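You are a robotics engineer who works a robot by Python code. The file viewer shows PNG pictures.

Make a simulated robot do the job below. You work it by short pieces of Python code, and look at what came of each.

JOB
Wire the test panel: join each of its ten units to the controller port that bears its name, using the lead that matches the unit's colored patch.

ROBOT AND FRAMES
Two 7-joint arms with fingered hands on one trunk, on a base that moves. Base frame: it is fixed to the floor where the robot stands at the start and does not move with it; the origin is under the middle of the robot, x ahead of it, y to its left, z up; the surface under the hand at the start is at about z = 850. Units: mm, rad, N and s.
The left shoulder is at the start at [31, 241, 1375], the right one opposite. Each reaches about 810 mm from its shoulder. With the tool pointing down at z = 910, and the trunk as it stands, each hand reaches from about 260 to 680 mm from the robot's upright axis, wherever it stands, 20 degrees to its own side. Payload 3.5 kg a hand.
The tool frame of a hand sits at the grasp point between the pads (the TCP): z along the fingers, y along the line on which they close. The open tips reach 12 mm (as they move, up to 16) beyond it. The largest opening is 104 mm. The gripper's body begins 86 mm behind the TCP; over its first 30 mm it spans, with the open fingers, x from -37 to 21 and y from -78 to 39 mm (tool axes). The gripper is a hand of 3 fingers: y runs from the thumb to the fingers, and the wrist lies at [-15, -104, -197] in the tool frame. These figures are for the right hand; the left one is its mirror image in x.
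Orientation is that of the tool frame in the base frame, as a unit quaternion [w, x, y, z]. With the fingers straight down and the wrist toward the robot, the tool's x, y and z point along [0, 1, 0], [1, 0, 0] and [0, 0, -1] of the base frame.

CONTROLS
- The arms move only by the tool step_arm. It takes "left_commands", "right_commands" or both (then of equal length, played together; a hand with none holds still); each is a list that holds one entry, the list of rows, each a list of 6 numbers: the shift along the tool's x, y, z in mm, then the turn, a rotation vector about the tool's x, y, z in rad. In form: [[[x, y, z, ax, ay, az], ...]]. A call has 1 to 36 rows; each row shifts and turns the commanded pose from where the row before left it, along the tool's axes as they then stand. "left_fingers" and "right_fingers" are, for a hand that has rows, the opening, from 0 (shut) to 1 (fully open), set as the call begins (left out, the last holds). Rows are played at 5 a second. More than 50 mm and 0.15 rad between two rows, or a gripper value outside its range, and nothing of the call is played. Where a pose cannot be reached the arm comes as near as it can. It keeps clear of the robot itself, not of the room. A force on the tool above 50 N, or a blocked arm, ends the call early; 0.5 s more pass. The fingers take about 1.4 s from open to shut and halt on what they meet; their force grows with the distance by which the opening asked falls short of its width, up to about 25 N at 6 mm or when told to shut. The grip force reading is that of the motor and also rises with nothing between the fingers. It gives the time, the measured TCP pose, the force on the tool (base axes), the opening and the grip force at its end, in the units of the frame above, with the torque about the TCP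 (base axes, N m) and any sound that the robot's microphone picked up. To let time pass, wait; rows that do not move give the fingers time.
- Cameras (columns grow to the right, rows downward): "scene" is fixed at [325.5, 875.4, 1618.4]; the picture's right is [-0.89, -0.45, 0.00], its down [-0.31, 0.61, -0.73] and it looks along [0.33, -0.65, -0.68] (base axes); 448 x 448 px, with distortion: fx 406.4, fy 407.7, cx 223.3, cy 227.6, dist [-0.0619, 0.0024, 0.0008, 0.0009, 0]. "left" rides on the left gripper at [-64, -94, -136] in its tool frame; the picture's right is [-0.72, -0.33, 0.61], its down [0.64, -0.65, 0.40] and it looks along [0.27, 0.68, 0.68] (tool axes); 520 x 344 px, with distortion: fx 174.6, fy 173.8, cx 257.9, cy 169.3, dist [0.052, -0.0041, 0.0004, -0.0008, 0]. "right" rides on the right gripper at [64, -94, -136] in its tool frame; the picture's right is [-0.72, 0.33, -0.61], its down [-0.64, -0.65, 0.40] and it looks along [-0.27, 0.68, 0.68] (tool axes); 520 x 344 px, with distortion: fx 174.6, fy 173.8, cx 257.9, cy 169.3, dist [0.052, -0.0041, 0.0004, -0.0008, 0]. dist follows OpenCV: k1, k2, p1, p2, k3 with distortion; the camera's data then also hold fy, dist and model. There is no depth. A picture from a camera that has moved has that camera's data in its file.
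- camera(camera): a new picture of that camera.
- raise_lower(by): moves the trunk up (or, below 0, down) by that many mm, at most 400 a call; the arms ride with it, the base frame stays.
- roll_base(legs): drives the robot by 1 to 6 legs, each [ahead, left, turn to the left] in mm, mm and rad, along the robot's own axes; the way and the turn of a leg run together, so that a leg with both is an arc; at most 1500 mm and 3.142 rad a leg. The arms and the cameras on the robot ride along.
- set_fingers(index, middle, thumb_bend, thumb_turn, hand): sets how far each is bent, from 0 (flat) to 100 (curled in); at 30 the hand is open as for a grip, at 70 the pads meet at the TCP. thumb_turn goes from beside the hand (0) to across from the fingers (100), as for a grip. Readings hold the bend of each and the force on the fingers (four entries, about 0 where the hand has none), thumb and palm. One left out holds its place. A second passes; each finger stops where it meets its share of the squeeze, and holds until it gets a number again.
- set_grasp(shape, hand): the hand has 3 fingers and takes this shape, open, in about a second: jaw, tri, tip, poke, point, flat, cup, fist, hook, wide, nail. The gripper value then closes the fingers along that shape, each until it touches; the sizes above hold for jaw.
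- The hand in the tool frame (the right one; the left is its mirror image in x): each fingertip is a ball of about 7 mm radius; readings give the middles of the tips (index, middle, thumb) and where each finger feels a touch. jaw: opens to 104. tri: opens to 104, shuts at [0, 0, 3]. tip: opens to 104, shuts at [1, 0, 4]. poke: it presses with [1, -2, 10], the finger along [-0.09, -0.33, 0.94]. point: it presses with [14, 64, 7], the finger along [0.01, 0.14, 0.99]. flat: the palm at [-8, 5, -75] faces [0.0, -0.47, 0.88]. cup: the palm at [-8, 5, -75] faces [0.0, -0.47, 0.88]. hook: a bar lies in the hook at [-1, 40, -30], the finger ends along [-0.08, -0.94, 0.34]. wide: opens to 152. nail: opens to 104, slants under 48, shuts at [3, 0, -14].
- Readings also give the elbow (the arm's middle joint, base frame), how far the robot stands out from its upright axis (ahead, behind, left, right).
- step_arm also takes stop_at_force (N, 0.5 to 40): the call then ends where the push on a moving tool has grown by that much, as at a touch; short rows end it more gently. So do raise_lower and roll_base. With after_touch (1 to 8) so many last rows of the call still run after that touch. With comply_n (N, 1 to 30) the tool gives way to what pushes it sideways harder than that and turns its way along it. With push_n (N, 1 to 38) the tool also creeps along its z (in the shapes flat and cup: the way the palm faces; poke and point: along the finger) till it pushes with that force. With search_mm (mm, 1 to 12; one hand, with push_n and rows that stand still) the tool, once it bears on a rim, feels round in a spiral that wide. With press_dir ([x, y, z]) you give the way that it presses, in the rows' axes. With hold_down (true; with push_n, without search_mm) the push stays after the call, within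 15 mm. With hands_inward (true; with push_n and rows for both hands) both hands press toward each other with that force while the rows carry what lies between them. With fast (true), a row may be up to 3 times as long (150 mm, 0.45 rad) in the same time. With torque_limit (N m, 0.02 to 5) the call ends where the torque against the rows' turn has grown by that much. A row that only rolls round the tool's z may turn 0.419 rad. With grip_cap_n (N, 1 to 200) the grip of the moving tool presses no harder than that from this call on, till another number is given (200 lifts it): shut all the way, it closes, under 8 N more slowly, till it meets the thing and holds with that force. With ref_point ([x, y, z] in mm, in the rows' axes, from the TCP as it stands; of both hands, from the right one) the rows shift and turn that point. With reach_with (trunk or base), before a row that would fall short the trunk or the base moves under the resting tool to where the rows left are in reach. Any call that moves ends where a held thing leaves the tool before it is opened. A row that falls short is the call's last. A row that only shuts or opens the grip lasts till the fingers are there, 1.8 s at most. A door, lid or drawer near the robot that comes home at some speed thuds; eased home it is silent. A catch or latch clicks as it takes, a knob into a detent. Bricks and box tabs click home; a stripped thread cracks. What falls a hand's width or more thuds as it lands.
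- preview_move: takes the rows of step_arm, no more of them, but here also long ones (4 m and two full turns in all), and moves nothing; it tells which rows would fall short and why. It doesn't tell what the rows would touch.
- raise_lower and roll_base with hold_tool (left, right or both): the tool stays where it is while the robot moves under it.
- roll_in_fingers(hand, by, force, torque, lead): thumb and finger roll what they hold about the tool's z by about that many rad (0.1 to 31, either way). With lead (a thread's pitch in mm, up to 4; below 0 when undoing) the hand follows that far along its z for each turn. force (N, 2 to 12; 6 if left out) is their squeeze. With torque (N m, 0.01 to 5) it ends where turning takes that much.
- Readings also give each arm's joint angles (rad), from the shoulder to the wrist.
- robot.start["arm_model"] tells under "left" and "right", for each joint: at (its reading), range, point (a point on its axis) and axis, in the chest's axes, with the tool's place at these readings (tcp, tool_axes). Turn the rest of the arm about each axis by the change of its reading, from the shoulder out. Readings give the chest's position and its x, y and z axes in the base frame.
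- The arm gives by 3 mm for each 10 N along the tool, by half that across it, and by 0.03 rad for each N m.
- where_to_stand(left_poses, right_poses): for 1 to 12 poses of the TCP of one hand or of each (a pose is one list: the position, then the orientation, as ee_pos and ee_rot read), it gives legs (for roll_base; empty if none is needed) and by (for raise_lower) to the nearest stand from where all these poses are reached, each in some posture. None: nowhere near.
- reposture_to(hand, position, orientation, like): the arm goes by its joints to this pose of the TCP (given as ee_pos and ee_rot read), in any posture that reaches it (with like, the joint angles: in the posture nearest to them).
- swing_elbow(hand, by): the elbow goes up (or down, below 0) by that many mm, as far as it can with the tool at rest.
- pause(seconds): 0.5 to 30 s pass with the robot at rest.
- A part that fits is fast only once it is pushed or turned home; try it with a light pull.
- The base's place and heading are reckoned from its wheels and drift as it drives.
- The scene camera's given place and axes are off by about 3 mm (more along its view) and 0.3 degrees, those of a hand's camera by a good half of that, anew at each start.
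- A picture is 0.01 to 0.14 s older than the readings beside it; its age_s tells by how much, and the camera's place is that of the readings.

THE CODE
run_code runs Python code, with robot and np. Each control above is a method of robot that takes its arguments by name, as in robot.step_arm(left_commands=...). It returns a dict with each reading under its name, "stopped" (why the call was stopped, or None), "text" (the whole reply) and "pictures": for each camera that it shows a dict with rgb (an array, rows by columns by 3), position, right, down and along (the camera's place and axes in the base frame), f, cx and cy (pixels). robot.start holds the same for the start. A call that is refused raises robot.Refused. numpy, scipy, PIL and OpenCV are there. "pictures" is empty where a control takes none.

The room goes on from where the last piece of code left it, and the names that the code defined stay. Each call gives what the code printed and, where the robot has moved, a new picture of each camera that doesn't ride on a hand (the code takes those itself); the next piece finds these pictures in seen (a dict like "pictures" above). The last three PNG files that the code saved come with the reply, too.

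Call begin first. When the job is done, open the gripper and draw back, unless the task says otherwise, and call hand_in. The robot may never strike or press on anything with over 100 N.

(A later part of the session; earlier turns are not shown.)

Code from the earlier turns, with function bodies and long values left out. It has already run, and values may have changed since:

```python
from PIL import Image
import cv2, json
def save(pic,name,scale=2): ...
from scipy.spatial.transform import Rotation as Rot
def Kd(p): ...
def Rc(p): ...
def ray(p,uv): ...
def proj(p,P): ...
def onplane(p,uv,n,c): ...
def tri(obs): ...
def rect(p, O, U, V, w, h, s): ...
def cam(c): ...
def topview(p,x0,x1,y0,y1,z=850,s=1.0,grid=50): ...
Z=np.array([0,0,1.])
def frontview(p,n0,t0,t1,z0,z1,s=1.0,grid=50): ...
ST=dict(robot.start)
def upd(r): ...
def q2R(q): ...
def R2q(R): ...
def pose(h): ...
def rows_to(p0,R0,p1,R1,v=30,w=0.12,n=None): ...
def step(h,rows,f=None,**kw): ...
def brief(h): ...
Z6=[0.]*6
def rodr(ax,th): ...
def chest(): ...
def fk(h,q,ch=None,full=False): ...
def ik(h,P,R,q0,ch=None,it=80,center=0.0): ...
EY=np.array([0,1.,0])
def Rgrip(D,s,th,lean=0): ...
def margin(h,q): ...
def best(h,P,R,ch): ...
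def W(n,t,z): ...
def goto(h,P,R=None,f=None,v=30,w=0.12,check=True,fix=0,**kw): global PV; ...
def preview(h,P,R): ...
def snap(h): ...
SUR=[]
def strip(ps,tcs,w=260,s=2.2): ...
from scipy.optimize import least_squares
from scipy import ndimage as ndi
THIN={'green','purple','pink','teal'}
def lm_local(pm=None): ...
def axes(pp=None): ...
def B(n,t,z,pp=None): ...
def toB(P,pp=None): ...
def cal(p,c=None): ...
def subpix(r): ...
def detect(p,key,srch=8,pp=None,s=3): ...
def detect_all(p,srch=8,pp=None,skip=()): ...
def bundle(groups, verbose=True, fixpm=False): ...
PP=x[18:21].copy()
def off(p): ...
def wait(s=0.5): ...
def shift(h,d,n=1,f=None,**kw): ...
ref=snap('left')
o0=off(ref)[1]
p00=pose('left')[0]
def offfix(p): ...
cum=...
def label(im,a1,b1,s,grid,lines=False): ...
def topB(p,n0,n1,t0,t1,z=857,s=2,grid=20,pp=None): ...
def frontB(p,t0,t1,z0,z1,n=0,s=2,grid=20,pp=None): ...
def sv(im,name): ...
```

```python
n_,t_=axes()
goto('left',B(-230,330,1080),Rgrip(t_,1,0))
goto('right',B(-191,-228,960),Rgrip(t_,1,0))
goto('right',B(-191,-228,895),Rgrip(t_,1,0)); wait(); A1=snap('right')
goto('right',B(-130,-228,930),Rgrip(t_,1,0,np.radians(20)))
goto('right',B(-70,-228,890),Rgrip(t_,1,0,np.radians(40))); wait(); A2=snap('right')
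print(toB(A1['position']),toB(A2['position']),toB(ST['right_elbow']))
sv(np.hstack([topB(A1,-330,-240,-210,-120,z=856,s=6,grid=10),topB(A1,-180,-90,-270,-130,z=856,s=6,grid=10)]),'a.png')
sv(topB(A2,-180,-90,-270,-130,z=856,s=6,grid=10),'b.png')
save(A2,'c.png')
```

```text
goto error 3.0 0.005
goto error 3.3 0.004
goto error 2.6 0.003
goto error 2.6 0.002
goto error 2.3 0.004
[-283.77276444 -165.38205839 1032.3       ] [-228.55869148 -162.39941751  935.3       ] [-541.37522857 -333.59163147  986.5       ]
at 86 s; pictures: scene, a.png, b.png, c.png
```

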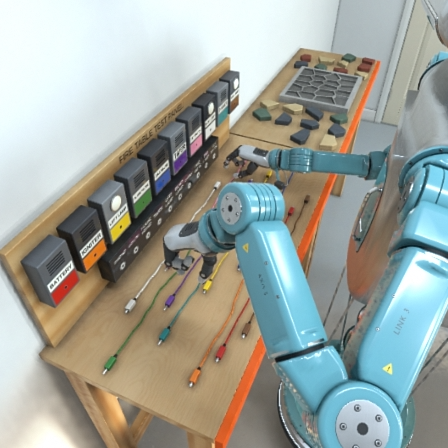

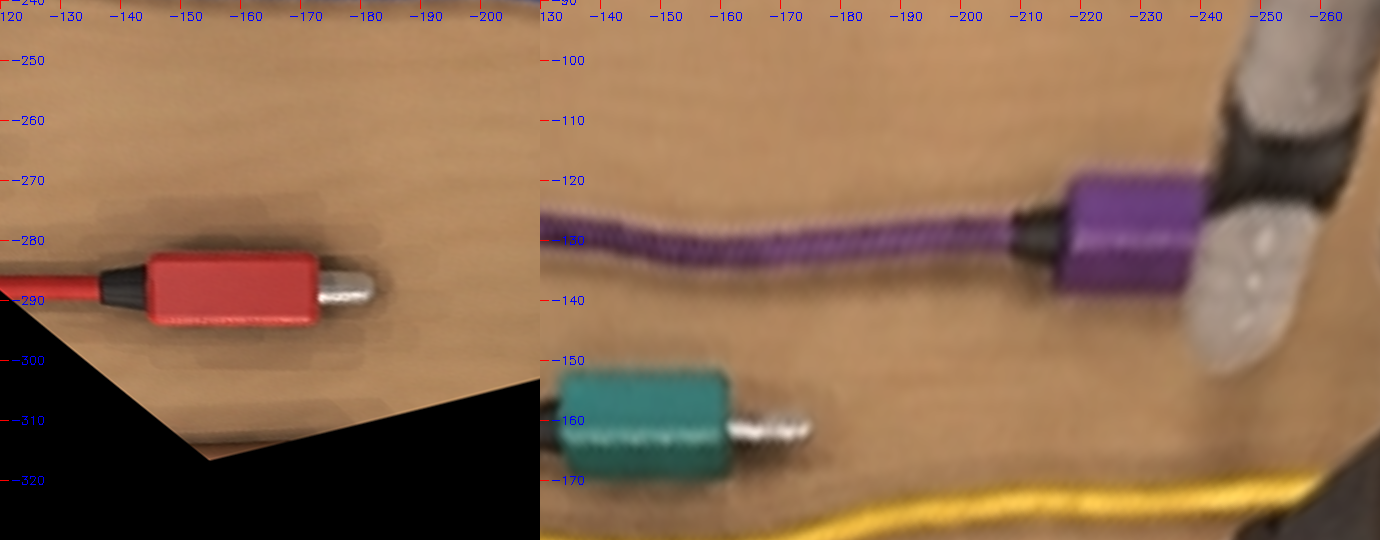

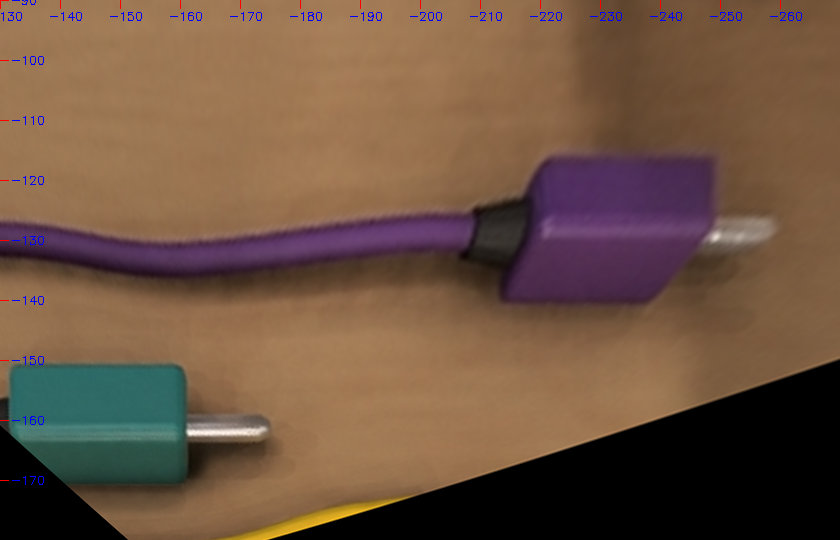

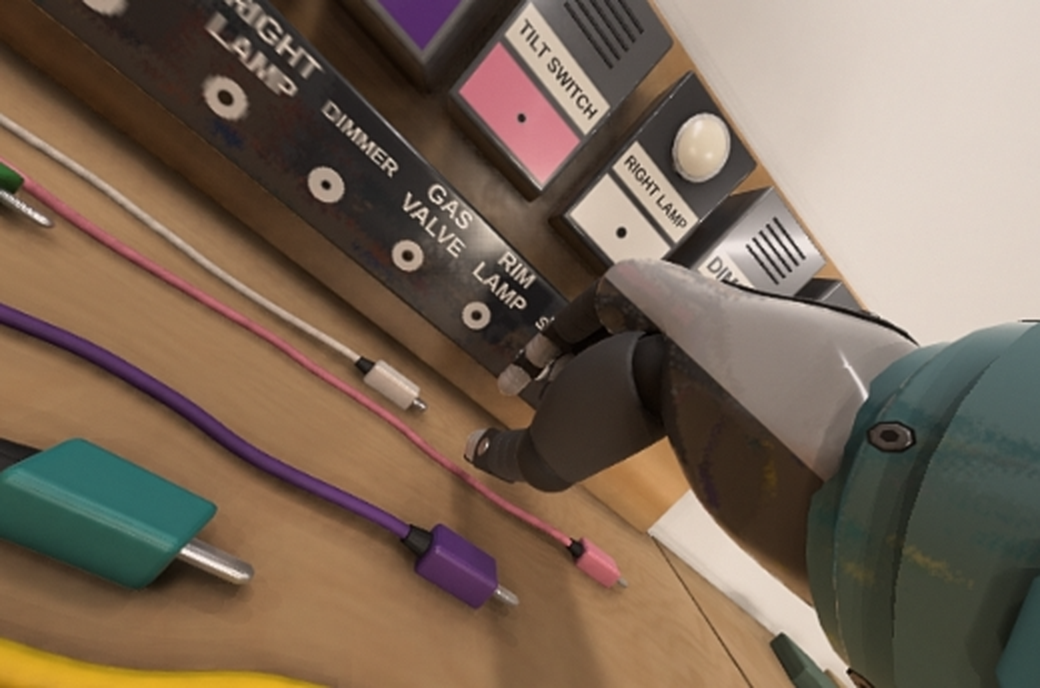

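```python
HS=[((0,20,4),7.5),((0,32,-16),9),((0,36,-42),9.5),((8,25,-90),14),((-11,32,-45),9.5),((-13,25,-90),14),((0,-20,3),7.5),((0,-34,-20),9),((0,-45,-60),14),((0,-55,-95),20),((-8,-10,-108),29),((-8,-50,-130),33),((-15,-75,-160),42),((-15,-104,-197),48),((64,-94,-136),25)]
HN=['itip','idip','ipip','imcp','mpip','mmcp','ttip','tip','tmcp','tbase','palm','palm2','collar','wrist','camera']
def hand_pts(h,P,R):
    C=np.array([c for c,r in HS],float); 
    if h=='left': C[:,0]*=-1
    return toB(P+C@R.T),np.array([r for c,r in HS])
def clear(h,P,R):
    C,r=hand_pts(h,P,R); a=-C[:,0]-r; b=C[:,2]-r-850
    return 'panel %.0f(%s) bench %.0f(%s)'%(a.min(),HN[a.argmin()],b.min(),HN[b.argmin()])
def base_pose():
    x,y,a=ST['robot x, y, heading']; return np.array([x,y,0.]),Rot.from_rotvec([0,0,a]).as_matrix()
def baseB():
    p,R=base_pose(); return np.r_[toB(p)[:2],ST['robot x, y, heading'][2]-PP[2]]
def park(h):
    p,R=base_pose(); sg=1 if h=='left' else -1
    Rp=Rot.from_rotvec([0,0,sg*0.2]).as_matrix()@R@Rgrip(EY,1,0)
    return goto(h,p+R@np.array([390,sg*400,1120.]),Rp,v=40,w=0.14)
NB=-620.
def base_to(t,n=None,yaw=0,**kw):
    n=NB if n is None else n
    p,R=base_pose(); d=R.T@(B(n,t,0)-p); da=PP[2]+yaw-ST['robot x, y, heading'][2]
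    legs=[[float(d[0]),float(d[1]),0.]]
    if abs(da)>0.015: legs.append([0,0,float(da)])
    r=upd(robot.roll_base(legs=legs,**kw)); print('base',np.round(baseB(),3),r['stopped']); return r
print(baseB())
goto('right',B(-150,-228,1000),Rgrip(t_,1,0,0.3))
park('right');park('left')
for h in('left','right'): print(h,ST[h+'_joint angles'],np.round(toB(ST[h+'_elbow'])))
base_to(-380)
print(ST['stands out'])
```

```text
[-6.20741678e+02 -6.28271525e+00 -5.30057718e-03]
goto error 3.2 0.006
goto error 3.0 0.004
goto error 3.6 0.005
left [0.171, 1.18, 0.304, 2.318, 1.047, -1.669, 0.735] [-533.  517. 1172.]
right [0.197, 1.098, 0.335, 2.328, 1.014, -1.747, 0.677] [-535. -517. 1149.]
base [-6.17431e+02 -3.85607e+02 -7.00000e-03] None
[438.0, 240.0, 598.0, 590.0]
at 93 s; pictures: scene
```

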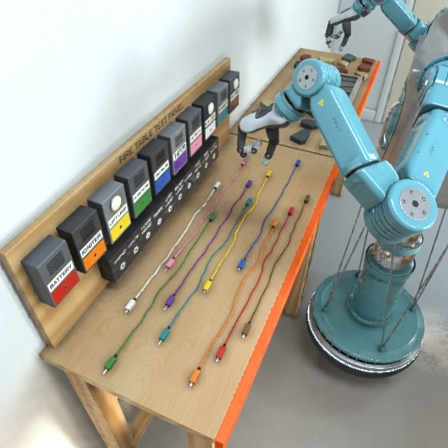

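```python
EST={}
def meas(h): return np.array(ST[h+'_ee_pos'],float), q2R(ST[h+'_ee_rot'])
def pose(h):
    m=meas(h)
    if h in EST and np.linalg.norm(EST[h][0]-m[0])<4.5 and np.linalg.norm(Rot.from_matrix(EST[h][1].T@m[1]).as_rotvec())<0.02: return EST[h]
    EST[h]=m; return m
def step(h,rows,f=None,**kw):
    P,R=pose(h); P=P.copy(); L=0
    k={h+'_commands':[rows]}
    if f is not None: k[h+'_fingers']=float(f)
    k.update(kw)
    r=upd(robot.step_arm(**k))
    for w in rows:
        P=P+R@np.array(w[:3]); R=R@Rot.from_rotvec(w[3:]).as_matrix(); L+=np.linalg.norm(w[:3])
    m=meas(h)
    if r['stopped'] or 'push_n' in kw or 'comply_n' in kw: EST[h]=m
    else:
        g=0.3 if L<60 else 0.5
        EST[h]=(P+g*(m[0]-P),R@Rot.from_rotvec(g*Rot.from_matrix(R.T@m[1]).as_rotvec()).as_matrix())
        if np.linalg.norm(P-m[0])>5.5: EST[h]=m
    return r
def goto(h,P,R=None,f=None,v=30,w=0.12,check=True,**kw):
    p0,R0=pose(h); R=R0 if R is None else R; P=np.array(P,float)
    rows=rows_to(p0,R0,P,R,v,w)
    if check and (np.linalg.norm(P-p0)>25 or len(rows)>2):
        pv=robot.preview_move(**{h+'_commands':[rows if len(rows)<=36 else rows_to(p0,R0,P,R,n=30)]})
        if 'every row is in reach' not in pv['text']: raise RuntimeError(pv['text'])
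    for i in range(0,len(rows),36):
        r=step(h,rows[i:i+36],f,**kw)
        if r['stopped']: print('STOPPED',r['stopped']); return r
    p0,R0=meas(h); e=np.linalg.norm(P-p0); er=np.linalg.norm(Rot.from_matrix(R0.T@R).as_rotvec())
    if e>4.5 or er>0.02: print('goto error',round(e,1),round(er,3))
    return r
_base_to=base_to
def base_to(*a,**k):
    r=_base_to(*a,**k); EST.clear(); return r
USED=set()
def localize(ps,srch=14,verbose=True):
    global PP,n_,t_
    pp0=PP.copy(); L=lm_local()
    for it,sr in enumerate((srch,4)):
        for p in ps: p['det']=detect_all(p,sr,skip=USED)
        if sum(len(p['det']) for p in ps)<2: print('localize: too few'); return False
        qs=[cal(p) for p in ps]
        def res(x):
            pp=x[:3]; out=[]
            for i,(p,q) in enumerate(zip(ps,qs)):
                if not p['det']: continue
                e=x[3+6*i:9+6*i]; q2=dict(q); q2['position']=q['position']+e[:3]; M=Rot.from_rotvec(e[3:]).as_matrix()
                for k in('right','down','along'): q2[k]=M@q[k]
                ks=list(p['det']); out.append(((proj(q2,np.array([B(*L[k],pp) for k in ks]))-np.array([p['det'][k][0] for k in ks]))/0.3).ravel())
            E=x[3:].reshape(-1,6)
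            return np.r_[np.concatenate(out),(E[:,:3]/0.9).ravel(),(E[:,3:]/0.003).ravel(),(pp[:2]-pp0[:2])/15,(pp[2]-pp0[2])/0.012]
        s=least_squares(res,np.r_[PP,np.zeros(6*len(ps))],loss='soft_l1',f_scale=2,x_scale='jac'); PP=s.x[:3].copy()
    n_,t_=axes()
    if verbose: print('PP',np.round(PP,4),'change',np.round(PP-pp0,4),'n det',[len(p['det']) for p in ps],'cost',round(s.cost,1))
    return True
TH=np.radians(45)
def Rtop(h,D,th=TH,lean=0): return Rgrip(D,1 if h=='right' else -1,th,lean)
goto('left',B(-110,-100,960),Rgrip(t_,1,0,0.3)); p1=snap('left')
goto('left',B(-110,-180,930),Rtop('left',-t_)); p2=snap('left')
localize([p1,p2])
for f in (0.25,0.17,0.10,0.17):
    step('left',[Z6]*4,f=f); p,R=base_pose(); print(f,ST['left_opening'],ST['left_fingertips'],ST['stands out'][0]-(R.T@(pose('left')[0]-p))[0])
print(ST['left_joint angles'],toB(ST['left_elbow']))
p2=snap('left'); save(p2,'a.png'); sv(topB(p2,-130,0,-260,-100,z=856,s=5,grid=10),'b.png')
```

```text
PP [8.228729e+02 1.701252e+02 4.770000e-02] change [ 1.0950e+00  1.9596e+00 -1.6000e-03] n det [8, 7] cost 4.0
0.25 21.7 [[0.9, 20.2, 4.8], [8.6, -3.8, -47.4], [0.7, -20.8, 4.0]] 46.03831640541438
0.17 18.2 [[0.1, 15.1, 3.6], [8.6, -3.8, -47.4], [-0.1, -17.6, 2.5]] 43.24299635386143
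0.1 8.7 [[-0.7, 11.1, 3.9], [8.6, -3.8, -47.4], [0.2, -13.2, 3.0]] 43.38627231777434
0.17 17.6 [[0.0, 15.7, 4.2], [8.6, -3.8, -47.4], [0.7, -17.2, 3.3]] 43.48656549251348
[0.311, 0.695, -0.321, 1.684, 1.223, -0.81, 0.419] [-489.53326208   35.57045932 1049.3       ]
at 102 s; pictures: scene, a.png, b.png
```

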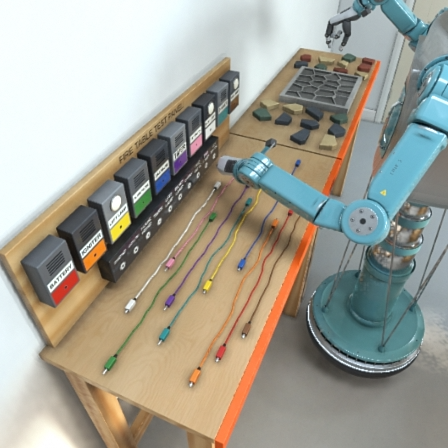

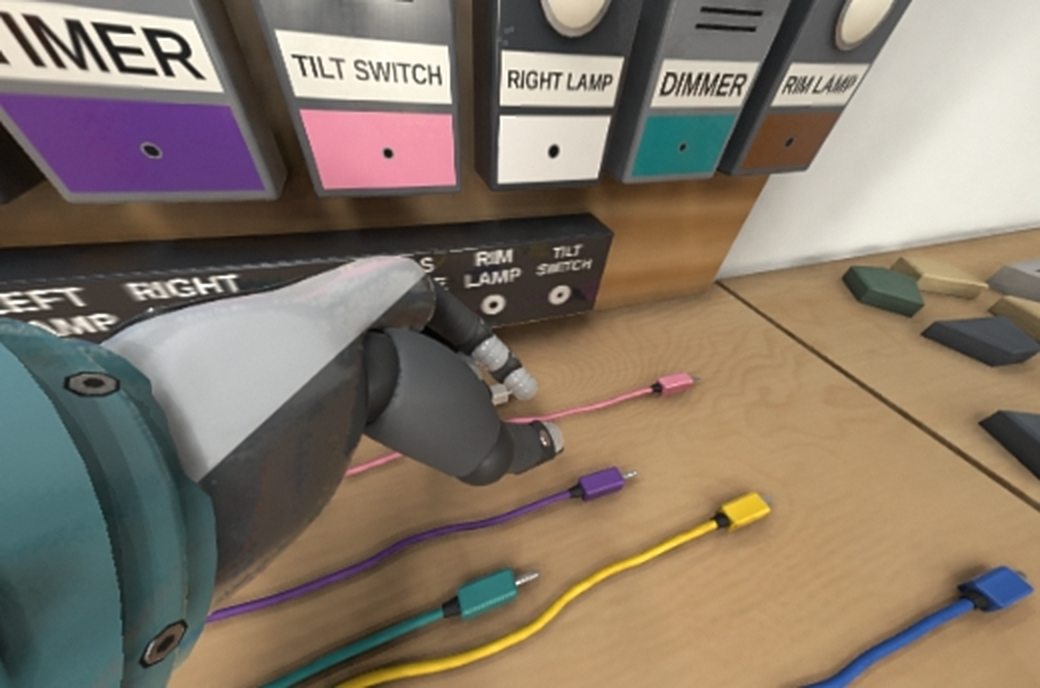

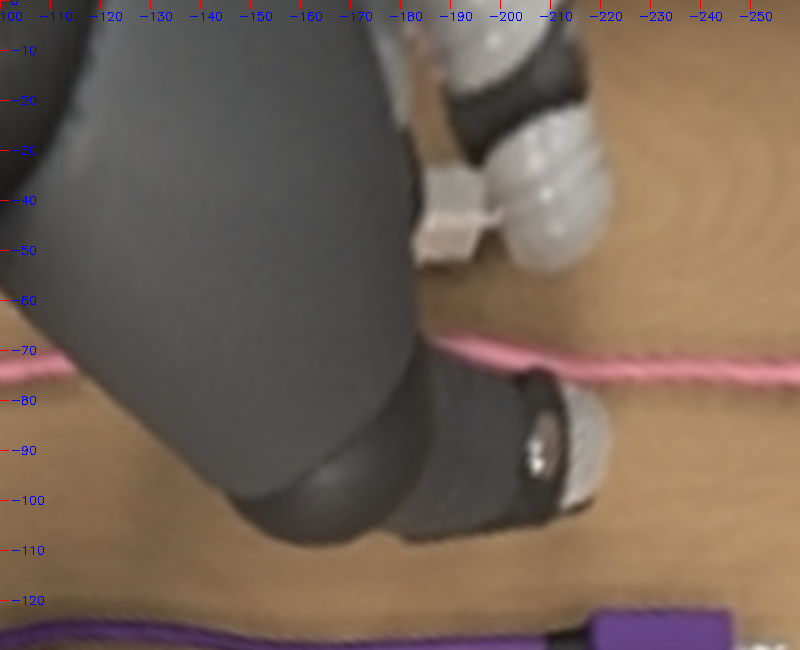

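```python
BOX=np.array([[x,y,z] for x in(-13.7,13.7) for y in(-5.7,5.7) for z in(-5.7,5.7)])
def plugR(D):
    D=np.array(D,float);D/=np.linalg.norm(D); y=np.cross(Z,D); y/=np.linalg.norm(y); return np.c_[D,y,np.cross(D,y)]
def pinlen(c): return 14.0 if c in THIN else 9.5
def dirB(yaw): return n_*np.cos(yaw)+t_*np.sin(yaw)
def draw_plug(p,C,R,c,half=32,sc=9,extra=(),center=None,raw=True):
    q=cal(p); u0=np.round(proj(q,C if center is None else center)).astype(int)
    M=np.array([[sc,0,(half-u0[0])*sc],[0,sc,(half-u0[1])*sc]],float)
    im=cv2.warpAffine(p['rgb'],M,(2*half*sc,2*half*sc),flags=cv2.INTER_CUBIC); im0=im.copy()
    def px(P): return tuple(np.round((proj(q,P)-u0+half)*sc).astype(int).tolist())
    if R is not None:
        V=C+(BOX*[14/13.7,6/5.7,6/5.7])@R.T
        for i in range(8):
            for j in range(i):
                if bin(i^j).count('1')==1: cv2.line(im,px(V[i]),px(V[j]),(0,255,0),1,cv2.LINE_AA)
        cv2.line(im,px(C+R[:,0]*14),px(C+R[:,0]*(14+pinlen(c))),(255,0,255),1,cv2.LINE_AA); cv2.circle(im,px(C+R[:,0]*(14+pinlen(c))),3,(255,0,255),1)
    for P,col in extra: cv2.drawMarker(im,px(P),col,cv2.MARKER_CROSS,14,1)
    return np.hstack([im0,im]) if raw else im
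def feat(p):
    if 'feat' not in p:
        I=p['rgb'].astype(np.float32)+12; l=np.log(I)
        p['feat']=np.dstack([(l[...,0]-l[...,1]),(l[...,2]-l[...,1]),0.22*l.mean(2)])
    return p['feat']
def samp(F,uv): return np.stack([ndi.map_coordinates(F[...,k],[uv[...,1],uv[...,0]],order=1,mode='nearest') for k in range(F.shape[2])],-1)
def sil(q,C,R):
    V=C+BOX@R.T; uv=proj(q,V); h=cv2.convexHull(uv.astype(np.float32),returnPoints=False).ravel(); cen=uv.mean(0)
    Ls=[];Ns=[]
    for a,b in zip(h,np.roll(h,-1)):
        d=uv[b]-uv[a]; l=np.linalg.norm(d); k=int(l/1.2)
        if k<2: continue
        nn=np.array([d[1],-d[0]])/l; nn*=np.sign(nn@(uv[a]-cen))
        for s in (np.arange(k)+0.5)/k:
            if 0.1<s<0.9: Ls.append(BOX[a]*(1-s)+BOX[b]*s); Ns.append(nn)
    return np.array(Ls),np.array(Ns)
def fit_plug(ps,n,t,yaw,z=856.,coarse=6):
    x=np.array([n,t,yaw],float); qs=[cal(p) for p in ps]
    def CR(x): return B(x[0],x[1],z),plugR(dirB(x[2]))
    def score(x):
        s=0
        for p,q in zip(ps,qs):
            C,R=CR(x); L,Nn=sil(q,C,R); uv=proj(q,C+L@R.T); F=feat(p)
            a=samp(F,uv-1.2*Nn); b=samp(F,uv+1.2*Nn); d=(a-b); m=np.median(d,0)
            s+=np.minimum(d@m/(np.linalg.norm(m)+1e-6),1.3*np.linalg.norm(m)).mean()
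        return s
    if coarse:
        g=np.arange(-coarse,coarse+.1,1.5); cand=[x+[a,b,c] for a in g for b in g for c in(-.12,0,.12)]
        x=max(cand,key=score)
    from scipy.optimize import minimize
    r=minimize(lambda v:-score(x+v*[1,1,0.07]),np.zeros(3),method='Nelder-Mead',options=dict(initial_simplex=np.vstack([np.zeros(3),np.eye(3)*0.8]),xatol=0.03,fatol=1e-5))
    return x+r.x*[1,1,0.07],-r.fun/len(ps)
def show_fit(ps,x,c,name='a.png',z=856.):
    sv(np.vstack([draw_plug(p,B(x[0],x[1],z),plugR(dirB(x[2])),c,half=26,sc=8) for p in ps]),name)
goto('left',B(-75,-125,905),Rtop('left',-t_)); p3=snap('left')
localize([p1,p2,p3])
for ps in([p1],[p3],[p1,p3]):
    x,s=fit_plug(ps,-43,-180,-np.pi/2); print(np.round(x,3),s)
show_fit([p1,p3],x,'white')
```

```text
PP [8.230796e+02 1.698411e+02 4.760000e-02] change [ 2.067e-01 -2.842e-01 -2.000e-04] n det [8, 7, 8] cost 5.5
[ -41.614 -182.174   -1.523] 0.2385554164648056
[ -41.993 -182.291   -1.506] 0.21124184131622314
[ -41.87  -182.188   -1.538] 0.22423464059829712
at 103 s; pictures: scene, a.png
```

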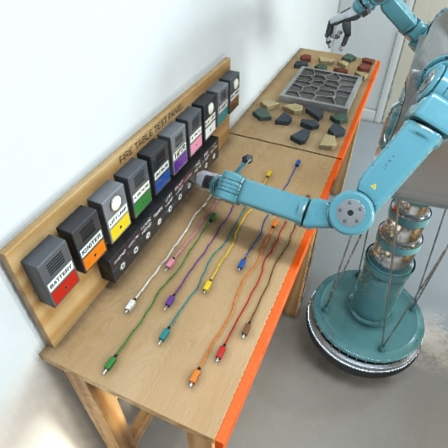

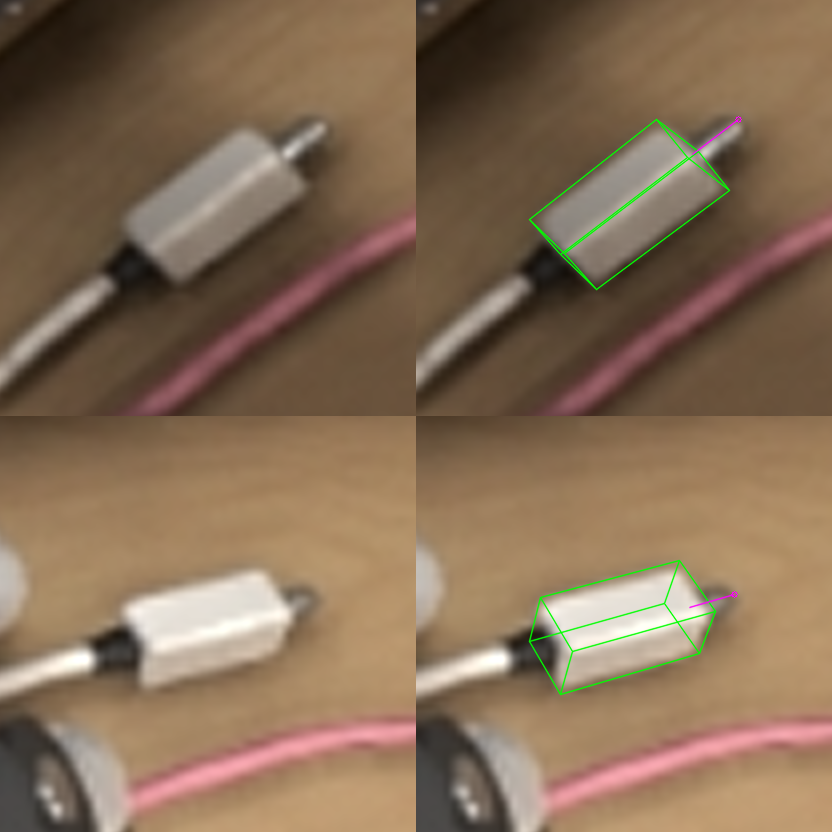

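```python
h='left'; X=x.copy()
PINCH=np.array([0,0,3.7])
def grasp_pose(h,X,back=1.5,lean=np.radians(1),yoff=0,hz=0,th=TH):
    D=dirB(X[2]); R=Rtop(h,D,th,lean); yh=R[:,1]*[1,1,0]; yh/=np.linalg.norm(yh)
    return B(X[0],X[1],857.8+hz)-D*back+yh*yoff-R@PINCH,R
P,R=grasp_pose(h,X,lean=np.radians(4),yoff=-2.5,hz=1)
print(clear(h,P,R))
goto(h,P+Z*26-n_*15,R,f=0.21)
r=goto(h,P+Z*18,R,v=5,stop_at_force=3); brief(h); print(ST['left_fingertips'],toB(pose(h)[0]),toB(P))
p4=snap(h); sv(draw_plug(p4,B(X[0],X[1],856),plugR(dirB(X[2])),'white',half=50,sc=7),'a.png')
```

```text
panel 2(ipip) bench 0(ttip)
left pos [788.1, -9.6, 876.3] F [-0.3, 0.2, -0.3] tq [-0.01, -0.02, 0.01] open 21.3 grip 0.0 stopped None
[[-1.5, 17.0, 4.2], [8.6, -3.8, -47.4], [0.2, -18.9, 2.8]] [ -44.32254867 -177.98600618  878.47694535] [ -44.68672209 -178.16227429  861.40992193]
at 106 s; pictures: scene, a.png
```

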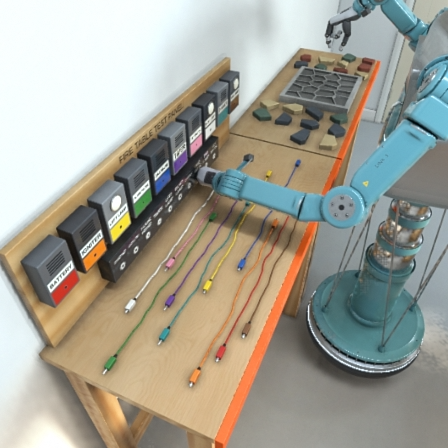

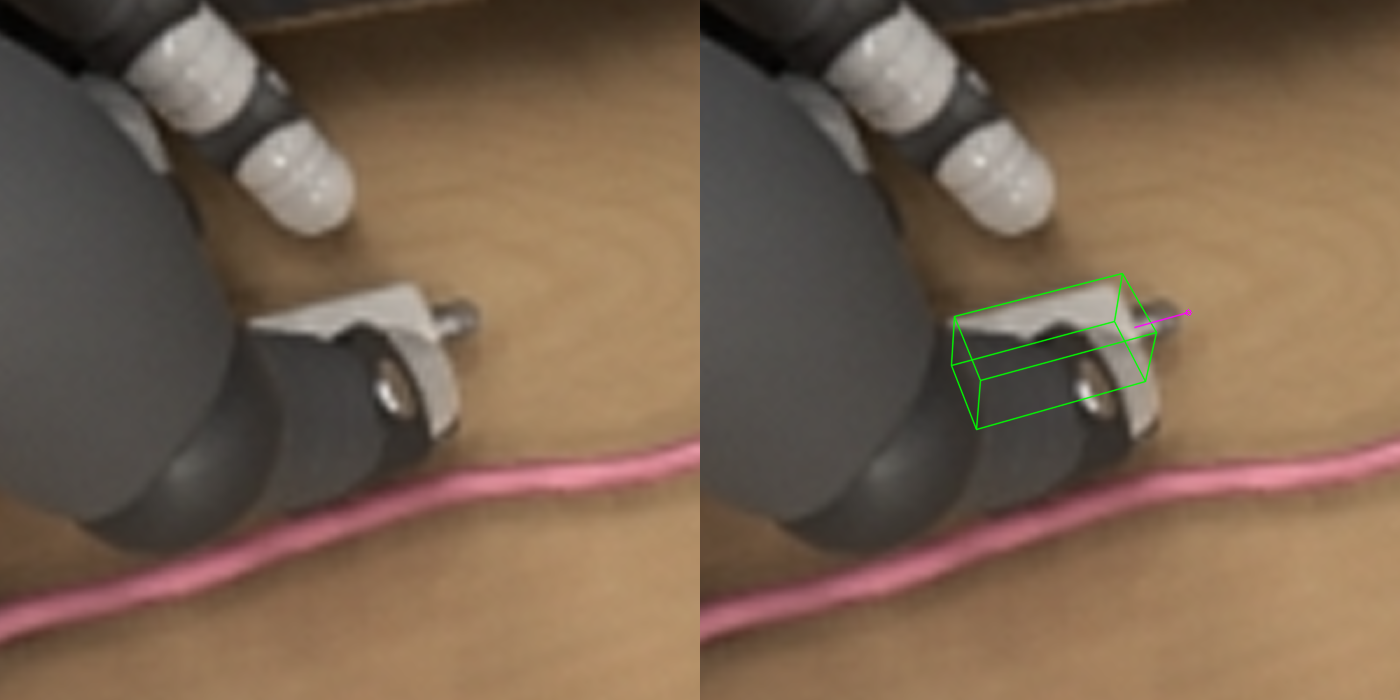

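```python
r=shift(h,-Z*21,n=11,stop_at_force=3); print(r['text']); print(toB(pose(h)[0]))
p4=snap(h); sv(draw_plug(p4,B(X[0],X[1],856),plugR(dirB(X[2])),'white',half=50,sc=7),'a.png')
```

```text
time_s: 108.2
left_ee_pos: [786.7, -9.1, 863.8]
left_ee_rot: [0.302, 0.636, 0.669, -0.237]
left_wrist_force: [-0.5, -0.2, 1.8]
left_torque: [-0.01, 0.07, 0.04]
left_opening: 21.5
left_grip_force: 0.1
left_shape: tip
left_bend: [62.0, 93.0, 62.0, 100.0]
left_finger forces: [0.0, 0.1, 0.0, 0.0, 0.0, 0.0]
left_fingertips: [[-1.5, 17.0, 4.2], [8.6, -3.8, -47.4], [-1.4, -18.1, 3.0]]
left_joint angles: [0.49, 0.487, -0.356, 1.187, 1.379, -0.71, -0.024]
left_elbow: [385.3, 133.9, 1037.3]
right_ee_pos: [629.7, -629.1, 1118.0]
right_ee_rot: [0.001, 0.759, 0.651, 0.001]
right_wrist_force: [0.2, -0.3, -0.6]
right_torque: [0.0, 0.0, -0.01]
right_opening: 23.4
right_grip_force: 0.0
right_shape: tip
right_bend: [60.0, 93.0, 61.0, 100.0]
right_finger forces: [0.0, 0.0, 0.0, 0.0, 0.0, 0.1]
right_fingertips: [[-0.2, 20.5, 3.8], [-9.1, -4.6, -47.0], [0.1, -21.3, 3.1]]
right_joint angles: [0.197, 1.098, 0.335, 2.328, 1.014, -1.747, 0.677]
right_elbow: [342.4, -754.2, 1146.5]
left joints allow a turn about the tool's z of: [0.698, -1.92]
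trunk travel left (down, up): [-370.0, 384.0]
robot x, y, heading: [224.1, -247.8, 0.042]
stands out: [615.0, 240.0, 442.0, 590.0]
chest position: [251.9, -247.4, 1275.0]
chest axes: [[0.9958, 0.0483, -0.0783], [-0.0484, 0.9988, 0.0001], [0.0782, 0.0037, 0.9969]]
stopped in row 11 (left hand): the force on the tool changed by as much as was asked; the commanded pose now lies on the row's line, as far along as the tool got
[ -44.84745079 -177.00870637  863.8       ]
at 108 s; pictures: scene, a.png
```

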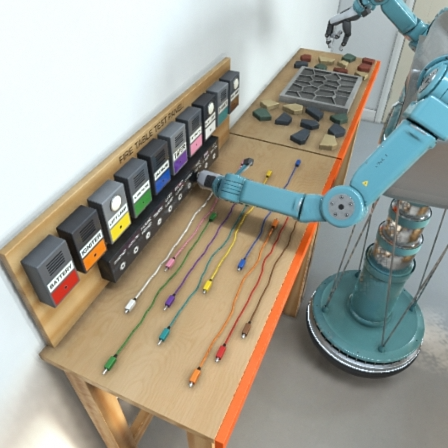

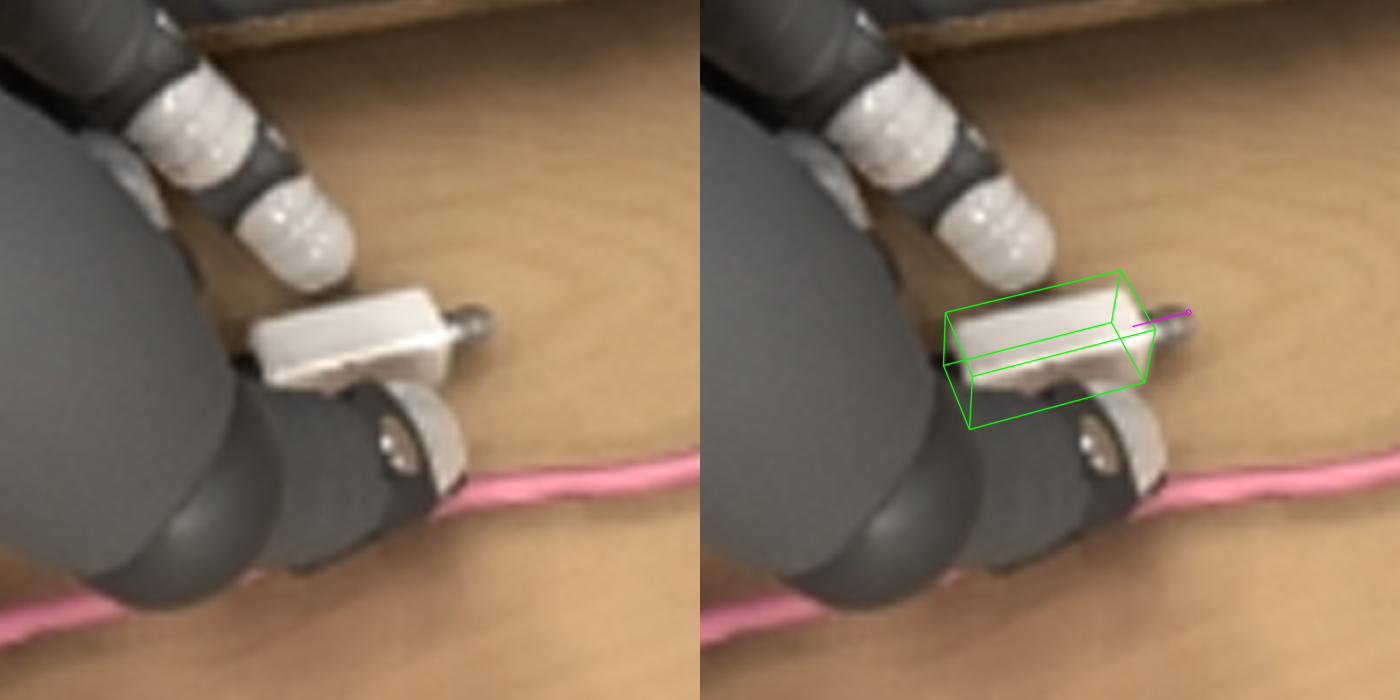

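```python
shift(h,Z*2.5)
r=upd(robot.set_fingers(thumb_bend=66,hand=h)); print(r['left_fingertips'],r['left_bend'])
r=shift(h,-Z*9,n=6,stop_at_force=3); brief(h); print(r['left_fingertips'],r['left_finger forces'],toB(pose(h)[0]))
p4=snap(h); sv(draw_plug(p4,B(X[0],X[1],856),plugR(dirB(X[2])),'white',half=50,sc=7),'a.png')
```

```text
[[-1.5, 17.0, 4.2], [8.6, -3.8, -47.4], [0.7, -13.3, 2.8]] [62.0, 93.0, 67.0, 100.0]
left pos [786.7, -7.7, 862.9] F [0.2, -0.5, -0.4] tq [0.01, 0.03, -0.02] open 15.3 grip 0.8 stopped stopped in row 4 (left hand): the force on the tool changed by as much as was asked; the commanded pose now lies on the row's line, as far along as the tool got
[[-1.5, 17.0, 4.2], [8.6, -3.8, -47.4], [1.0, -12.8, 2.1]] [0.0, 0.0, 0.0, 0.1, 0.6, 0.0] [ -44.78087763 -175.61029012  862.9       ]
at 111 s; pictures: scene, a.png
```

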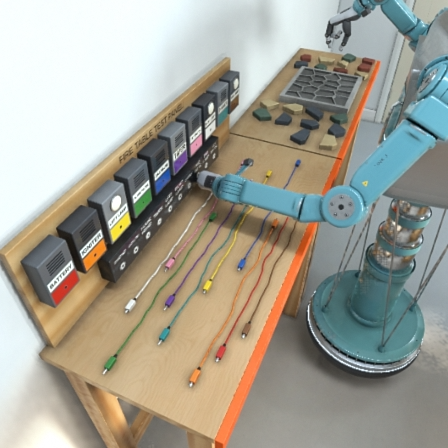

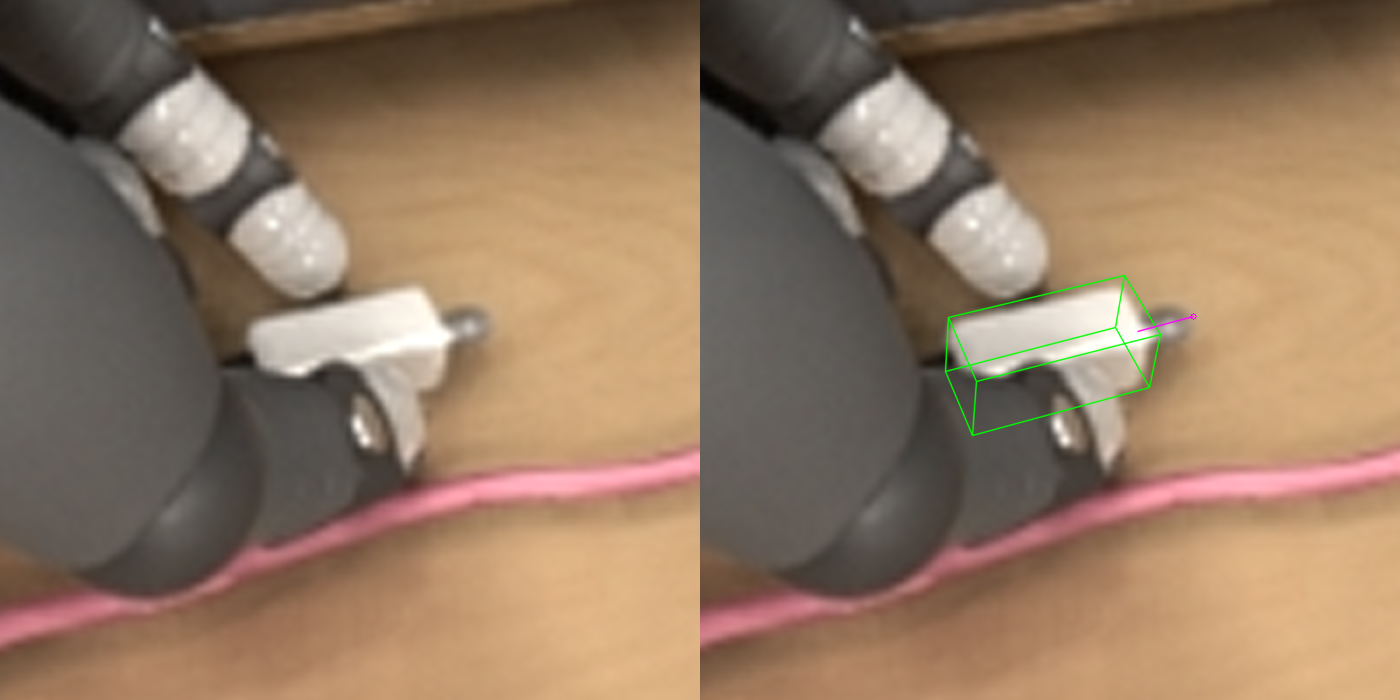

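```python
for i in range(3):
    r=shift(h,-Z*1.0); r=wait(); 
    print({k:v for k,v in r.items() if k.startswith('left') and k not in('left_joint angles','left_elbow','left_ee_rot','left_shape')})
print(toB(pose(h)[0]))
p4=snap(h); sv(draw_plug(p4,B(X[0],X[1],856),plugR(dirB(X[2])),'white',half=50,sc=7),'a.png')
```

```text
{'left_ee_pos': [788.7, -9.8, 862.7], 'left_wrist_force': [0.1, -0.8, 3.5], 'left_mean force': [0.91, 0.25, 2.84], 'left_torque': [0.0, 0.04, -0.04], 'left_opening': 16.3, 'left_grip_force': 1.7, 'left_bend': [62.0, 93.0, 64.0, 100.0], 'left_finger forces': [0.0, 0.0, 0.0, 0.0, 2.9, 0.0], 'left_fingertips': [[-1.5, 17.0, 4.2], [8.6, -3.8, -47.4], [-0.4, -13.9, 1.5]], 'left_touch': [None, None, [5.0, -15.4, 10.9]]}
{'left_ee_pos': [788.4, -9.9, 862.8], 'left_wrist_force': [-2.0, -0.4, 5.7], 'left_mean force': [-0.2, -0.9, 3.67], 'left_torque': [-0.01, 0.06, -0.04], 'left_opening': 15.8, 'left_grip_force': 2.3, 'left_bend': [62.0, 93.0, 64.0, 100.0], 'left_finger forces': [0.0, 0.1, 0.0, 0.1, 5.1, 0.0], 'left_fingertips': [[-1.5, 17.0, 4.2], [8.6, -3.8, -47.4], [0.3, -13.4, 2.2]], 'left_touch': [None, None, [5.5, -14.9, 11.1]]}
{'left_ee_pos': [789.5, -9.8, 863.5], 'left_wrist_force': [0.9, 0.4, 8.1], 'left_mean force': [1.32, -0.7, 6.64], 'left_torque': [0.0, 0.11, 0.04], 'left_opening': 17.2, 'left_grip_force': 4.1, 'left_bend': [62.0, 93.0, 62.0, 100.0], 'left_finger forces': [0.1, 0.1, 0.0, 0.0, 8.2, 0.0], 'left_fingertips': [[-1.5, 17.0, 4.2], [8.6, -3.8, -47.4], [3.0, -15.2, 2.2]], 'left_touch': [None, None, [8.7, -15.7, 9.9]]}
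[ -43.94814792 -176.86180407  861.1942    ]
at 115 s; pictures: scene, a.png
```

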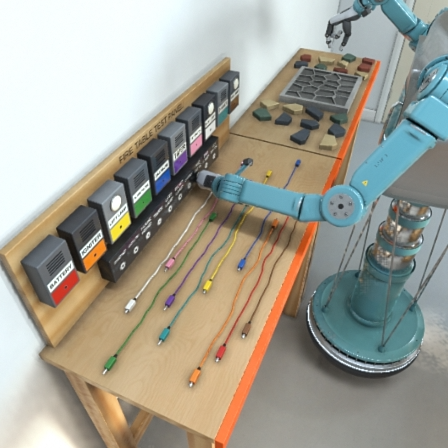

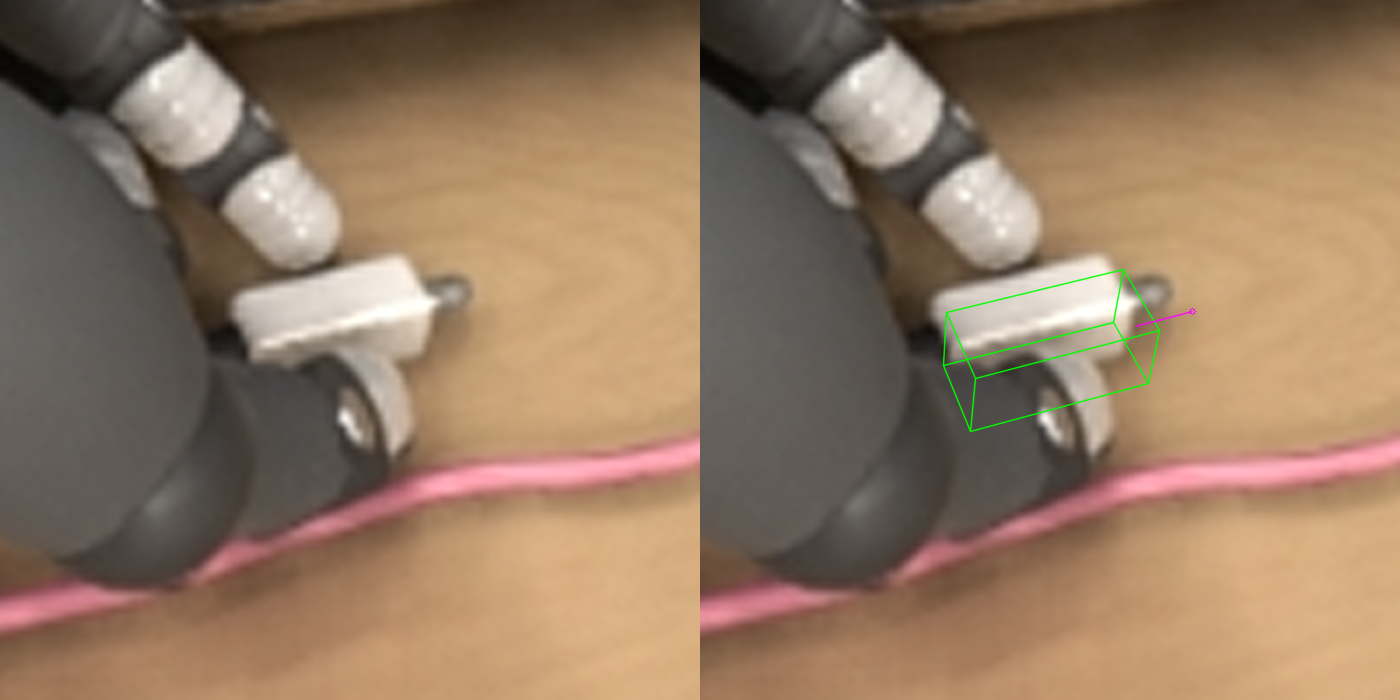

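```python
shift(h,Z*5); brief(h)
P,R=grasp_pose(h,X,lean=np.radians(0.3),yoff=-3,hz=4.5)
goto(h,P,R,v=3,w=0.03,stop_at_force=4); brief(h); print(toB(P),toB(meas(h)[0]),ST['left_fingertips'])
r=shift(h,-Z*7,n=7,stop_at_force=2.5); brief(h); print(r['left_fingertips'],r['left_finger forces'],r.get('left_touch'),toB(pose(h)[0]))
p4=snap(h); sv(draw_plug(p4,B(X[0],X[1],856),plugR(dirB(X[2])),'white',half=50,sc=7),'a.png')
```

```text
left pos [787.7, -10.2, 866.0] F [1.1, 0.0, 3.6] tq [-0.02, 0.05, 0.01] open 17.6 grip 2.0 stopped None
left pos [787.6, -10.4, 865.9] F [2.4, 0.2, 5.4] tq [0.0, 0.05, -0.01] open 18.1 grip 2.7 stopped None
[ -45.01773647 -178.17322013  864.91625923] [ -44.01028685 -178.35003278  865.9       ] [[-1.5, 17.0, 4.2], [8.6, -3.8, -47.4], [6.2, -15.1, 4.0]]
left pos [786.9, -11.0, 868.1] F [1.2, 0.0, 3.2] tq [-0.03, 0.06, 0.07] open 20.0 grip 1.3 stopped stopped in row 4 (left hand): the force on the tool changed by as much as was asked; the commanded pose now lies on the row's line, as far along as the tool got
[[-1.5, 17.0, 4.2], [8.6, -3.8, -47.4], [6.9, -17.3, 4.2]] [0.0, 0.1, 0.0, 0.1, 3.1, 0.0] [None, None, [12.8, -20.6, 11.4]] [ -44.73802633 -178.91606745  868.1       ]
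at 118 s; pictures: scene, a.png
```

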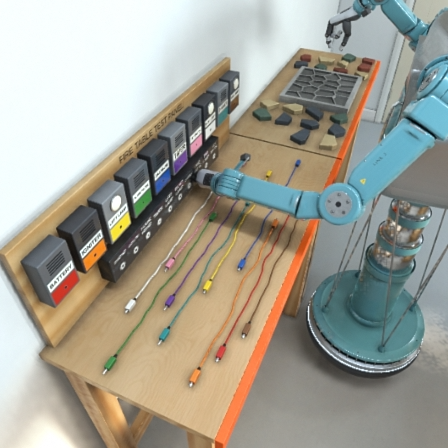

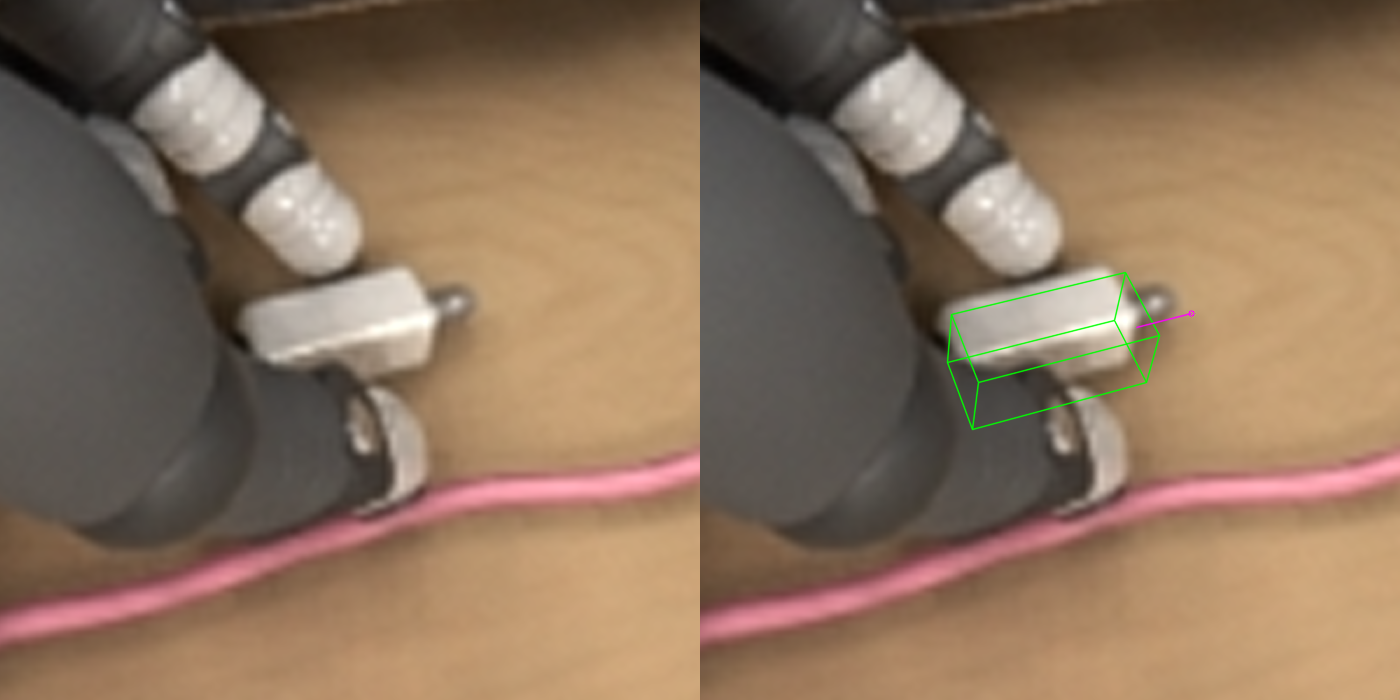

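```python
shift(h,Z*16-n_*3,n=3); brief(h); print(ST['left_fingertips'])
step(h,[Z6]*5,f=0.17); brief(h); print(ST['left_fingertips'],ST['left_shape'],ST['left_bend'])
goto(h,B(-75,-125,905),Rtop('left',-t_)); p3=snap('left')
localize([p1,p2,p3])
x,s=fit_plug([p3],-43,-180,-np.pi/2); print(np.round(x,3),s)
show_fit([p3],x,'white'); print(ST['left_fingertips'])
```

```text
left pos [784.0, -11.0, 884.0] F [-0.1, 0.3, 0.7] tq [-0.03, 0.01, -0.01] open 23.2 grip 0.0 stopped None
[[-1.5, 17.0, 4.2], [8.6, -3.8, -47.4], [8.6, -20.0, 3.9]]
left pos [784.0, -11.2, 883.9] F [0.4, 0.5, -1.2] tq [0.0, -0.02, -0.01] open 18.2 grip 0.1 stopped None
[[0.2, 15.5, 3.6], [8.6, -3.8, -47.4], [-0.5, -17.6, 2.5]] tip [62.0, 93.0, 63.0, 100.0]
PP [8.232723e+02 1.695515e+02 4.750000e-02] change [ 1.927e-01 -2.895e-01 -1.000e-04] n det [8, 7, 8] cost 5.7
[ -39.501 -181.486   -1.465] 0.2101546823978424
[[0.2, 15.5, 3.6], [8.6, -3.8, -47.4], [-0.5, -17.6, 2.5]]
at 121 s; pictures: scene, a.png
```

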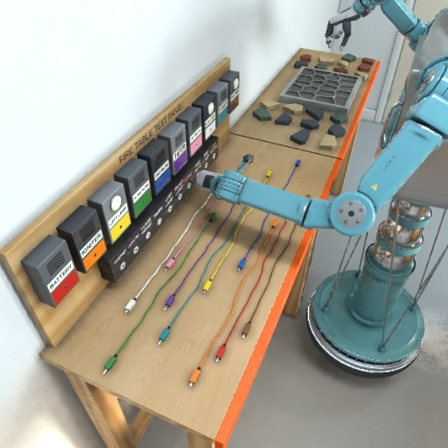

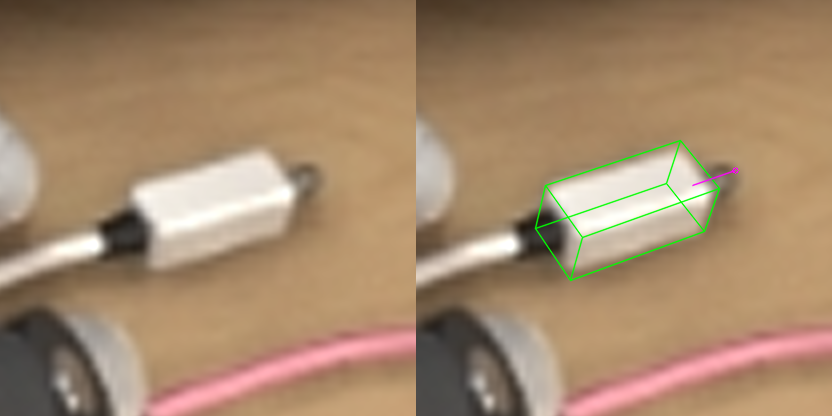

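```python
X=x.copy(); X2=X+[0,0,0.04]
P,R=grasp_pose(h,X2,lean=0,yoff=-1.3,hz=1)
goto(h,P+Z*26-n_*15,R)
goto(h,P+Z*16,R,v=5,stop_at_force=3); brief(h)
r=shift(h,-Z*20,n=12,stop_at_force=2.5); brief(h); print(r['left_fingertips'],r['left_finger forces'],r.get('left_touch'),toB(pose(h)[0]),toB(P))
p4=snap(h); sv(draw_plug(p4,B(X[0],X[1],856),plugR(dirB(X[2])),'white',half=50,sc=7),'a.png')
```

```text
left pos [789.2, -9.4, 876.3] F [-0.9, -0.7, 0.0] tq [0.0, 0.0, 0.0] open 18.2 grip 0.1 stopped None
left pos [790.4, -10.5, 862.0] F [-0.5, -0.1, 0.8] tq [-0.01, -0.04, 0.02] open 18.3 grip 0.0 stopped stopped in row 11 (left hand): the force on the tool changed by as much as was asked; the commanded pose now lies on the row's line, as far along as the tool got
[[0.2, 15.5, 3.6], [8.6, -3.8, -47.4], [-0.5, -17.6, 2.5]] [0.0, 0.0, 0.0, 0.1, 0.5, 0.0] [None, None, [5.5, -18.5, 11.0]] [ -41.38379664 -178.28773969  862.        ] [ -41.38587336 -177.60216404  861.41629509]
at 126 s; pictures: scene, a.png
```

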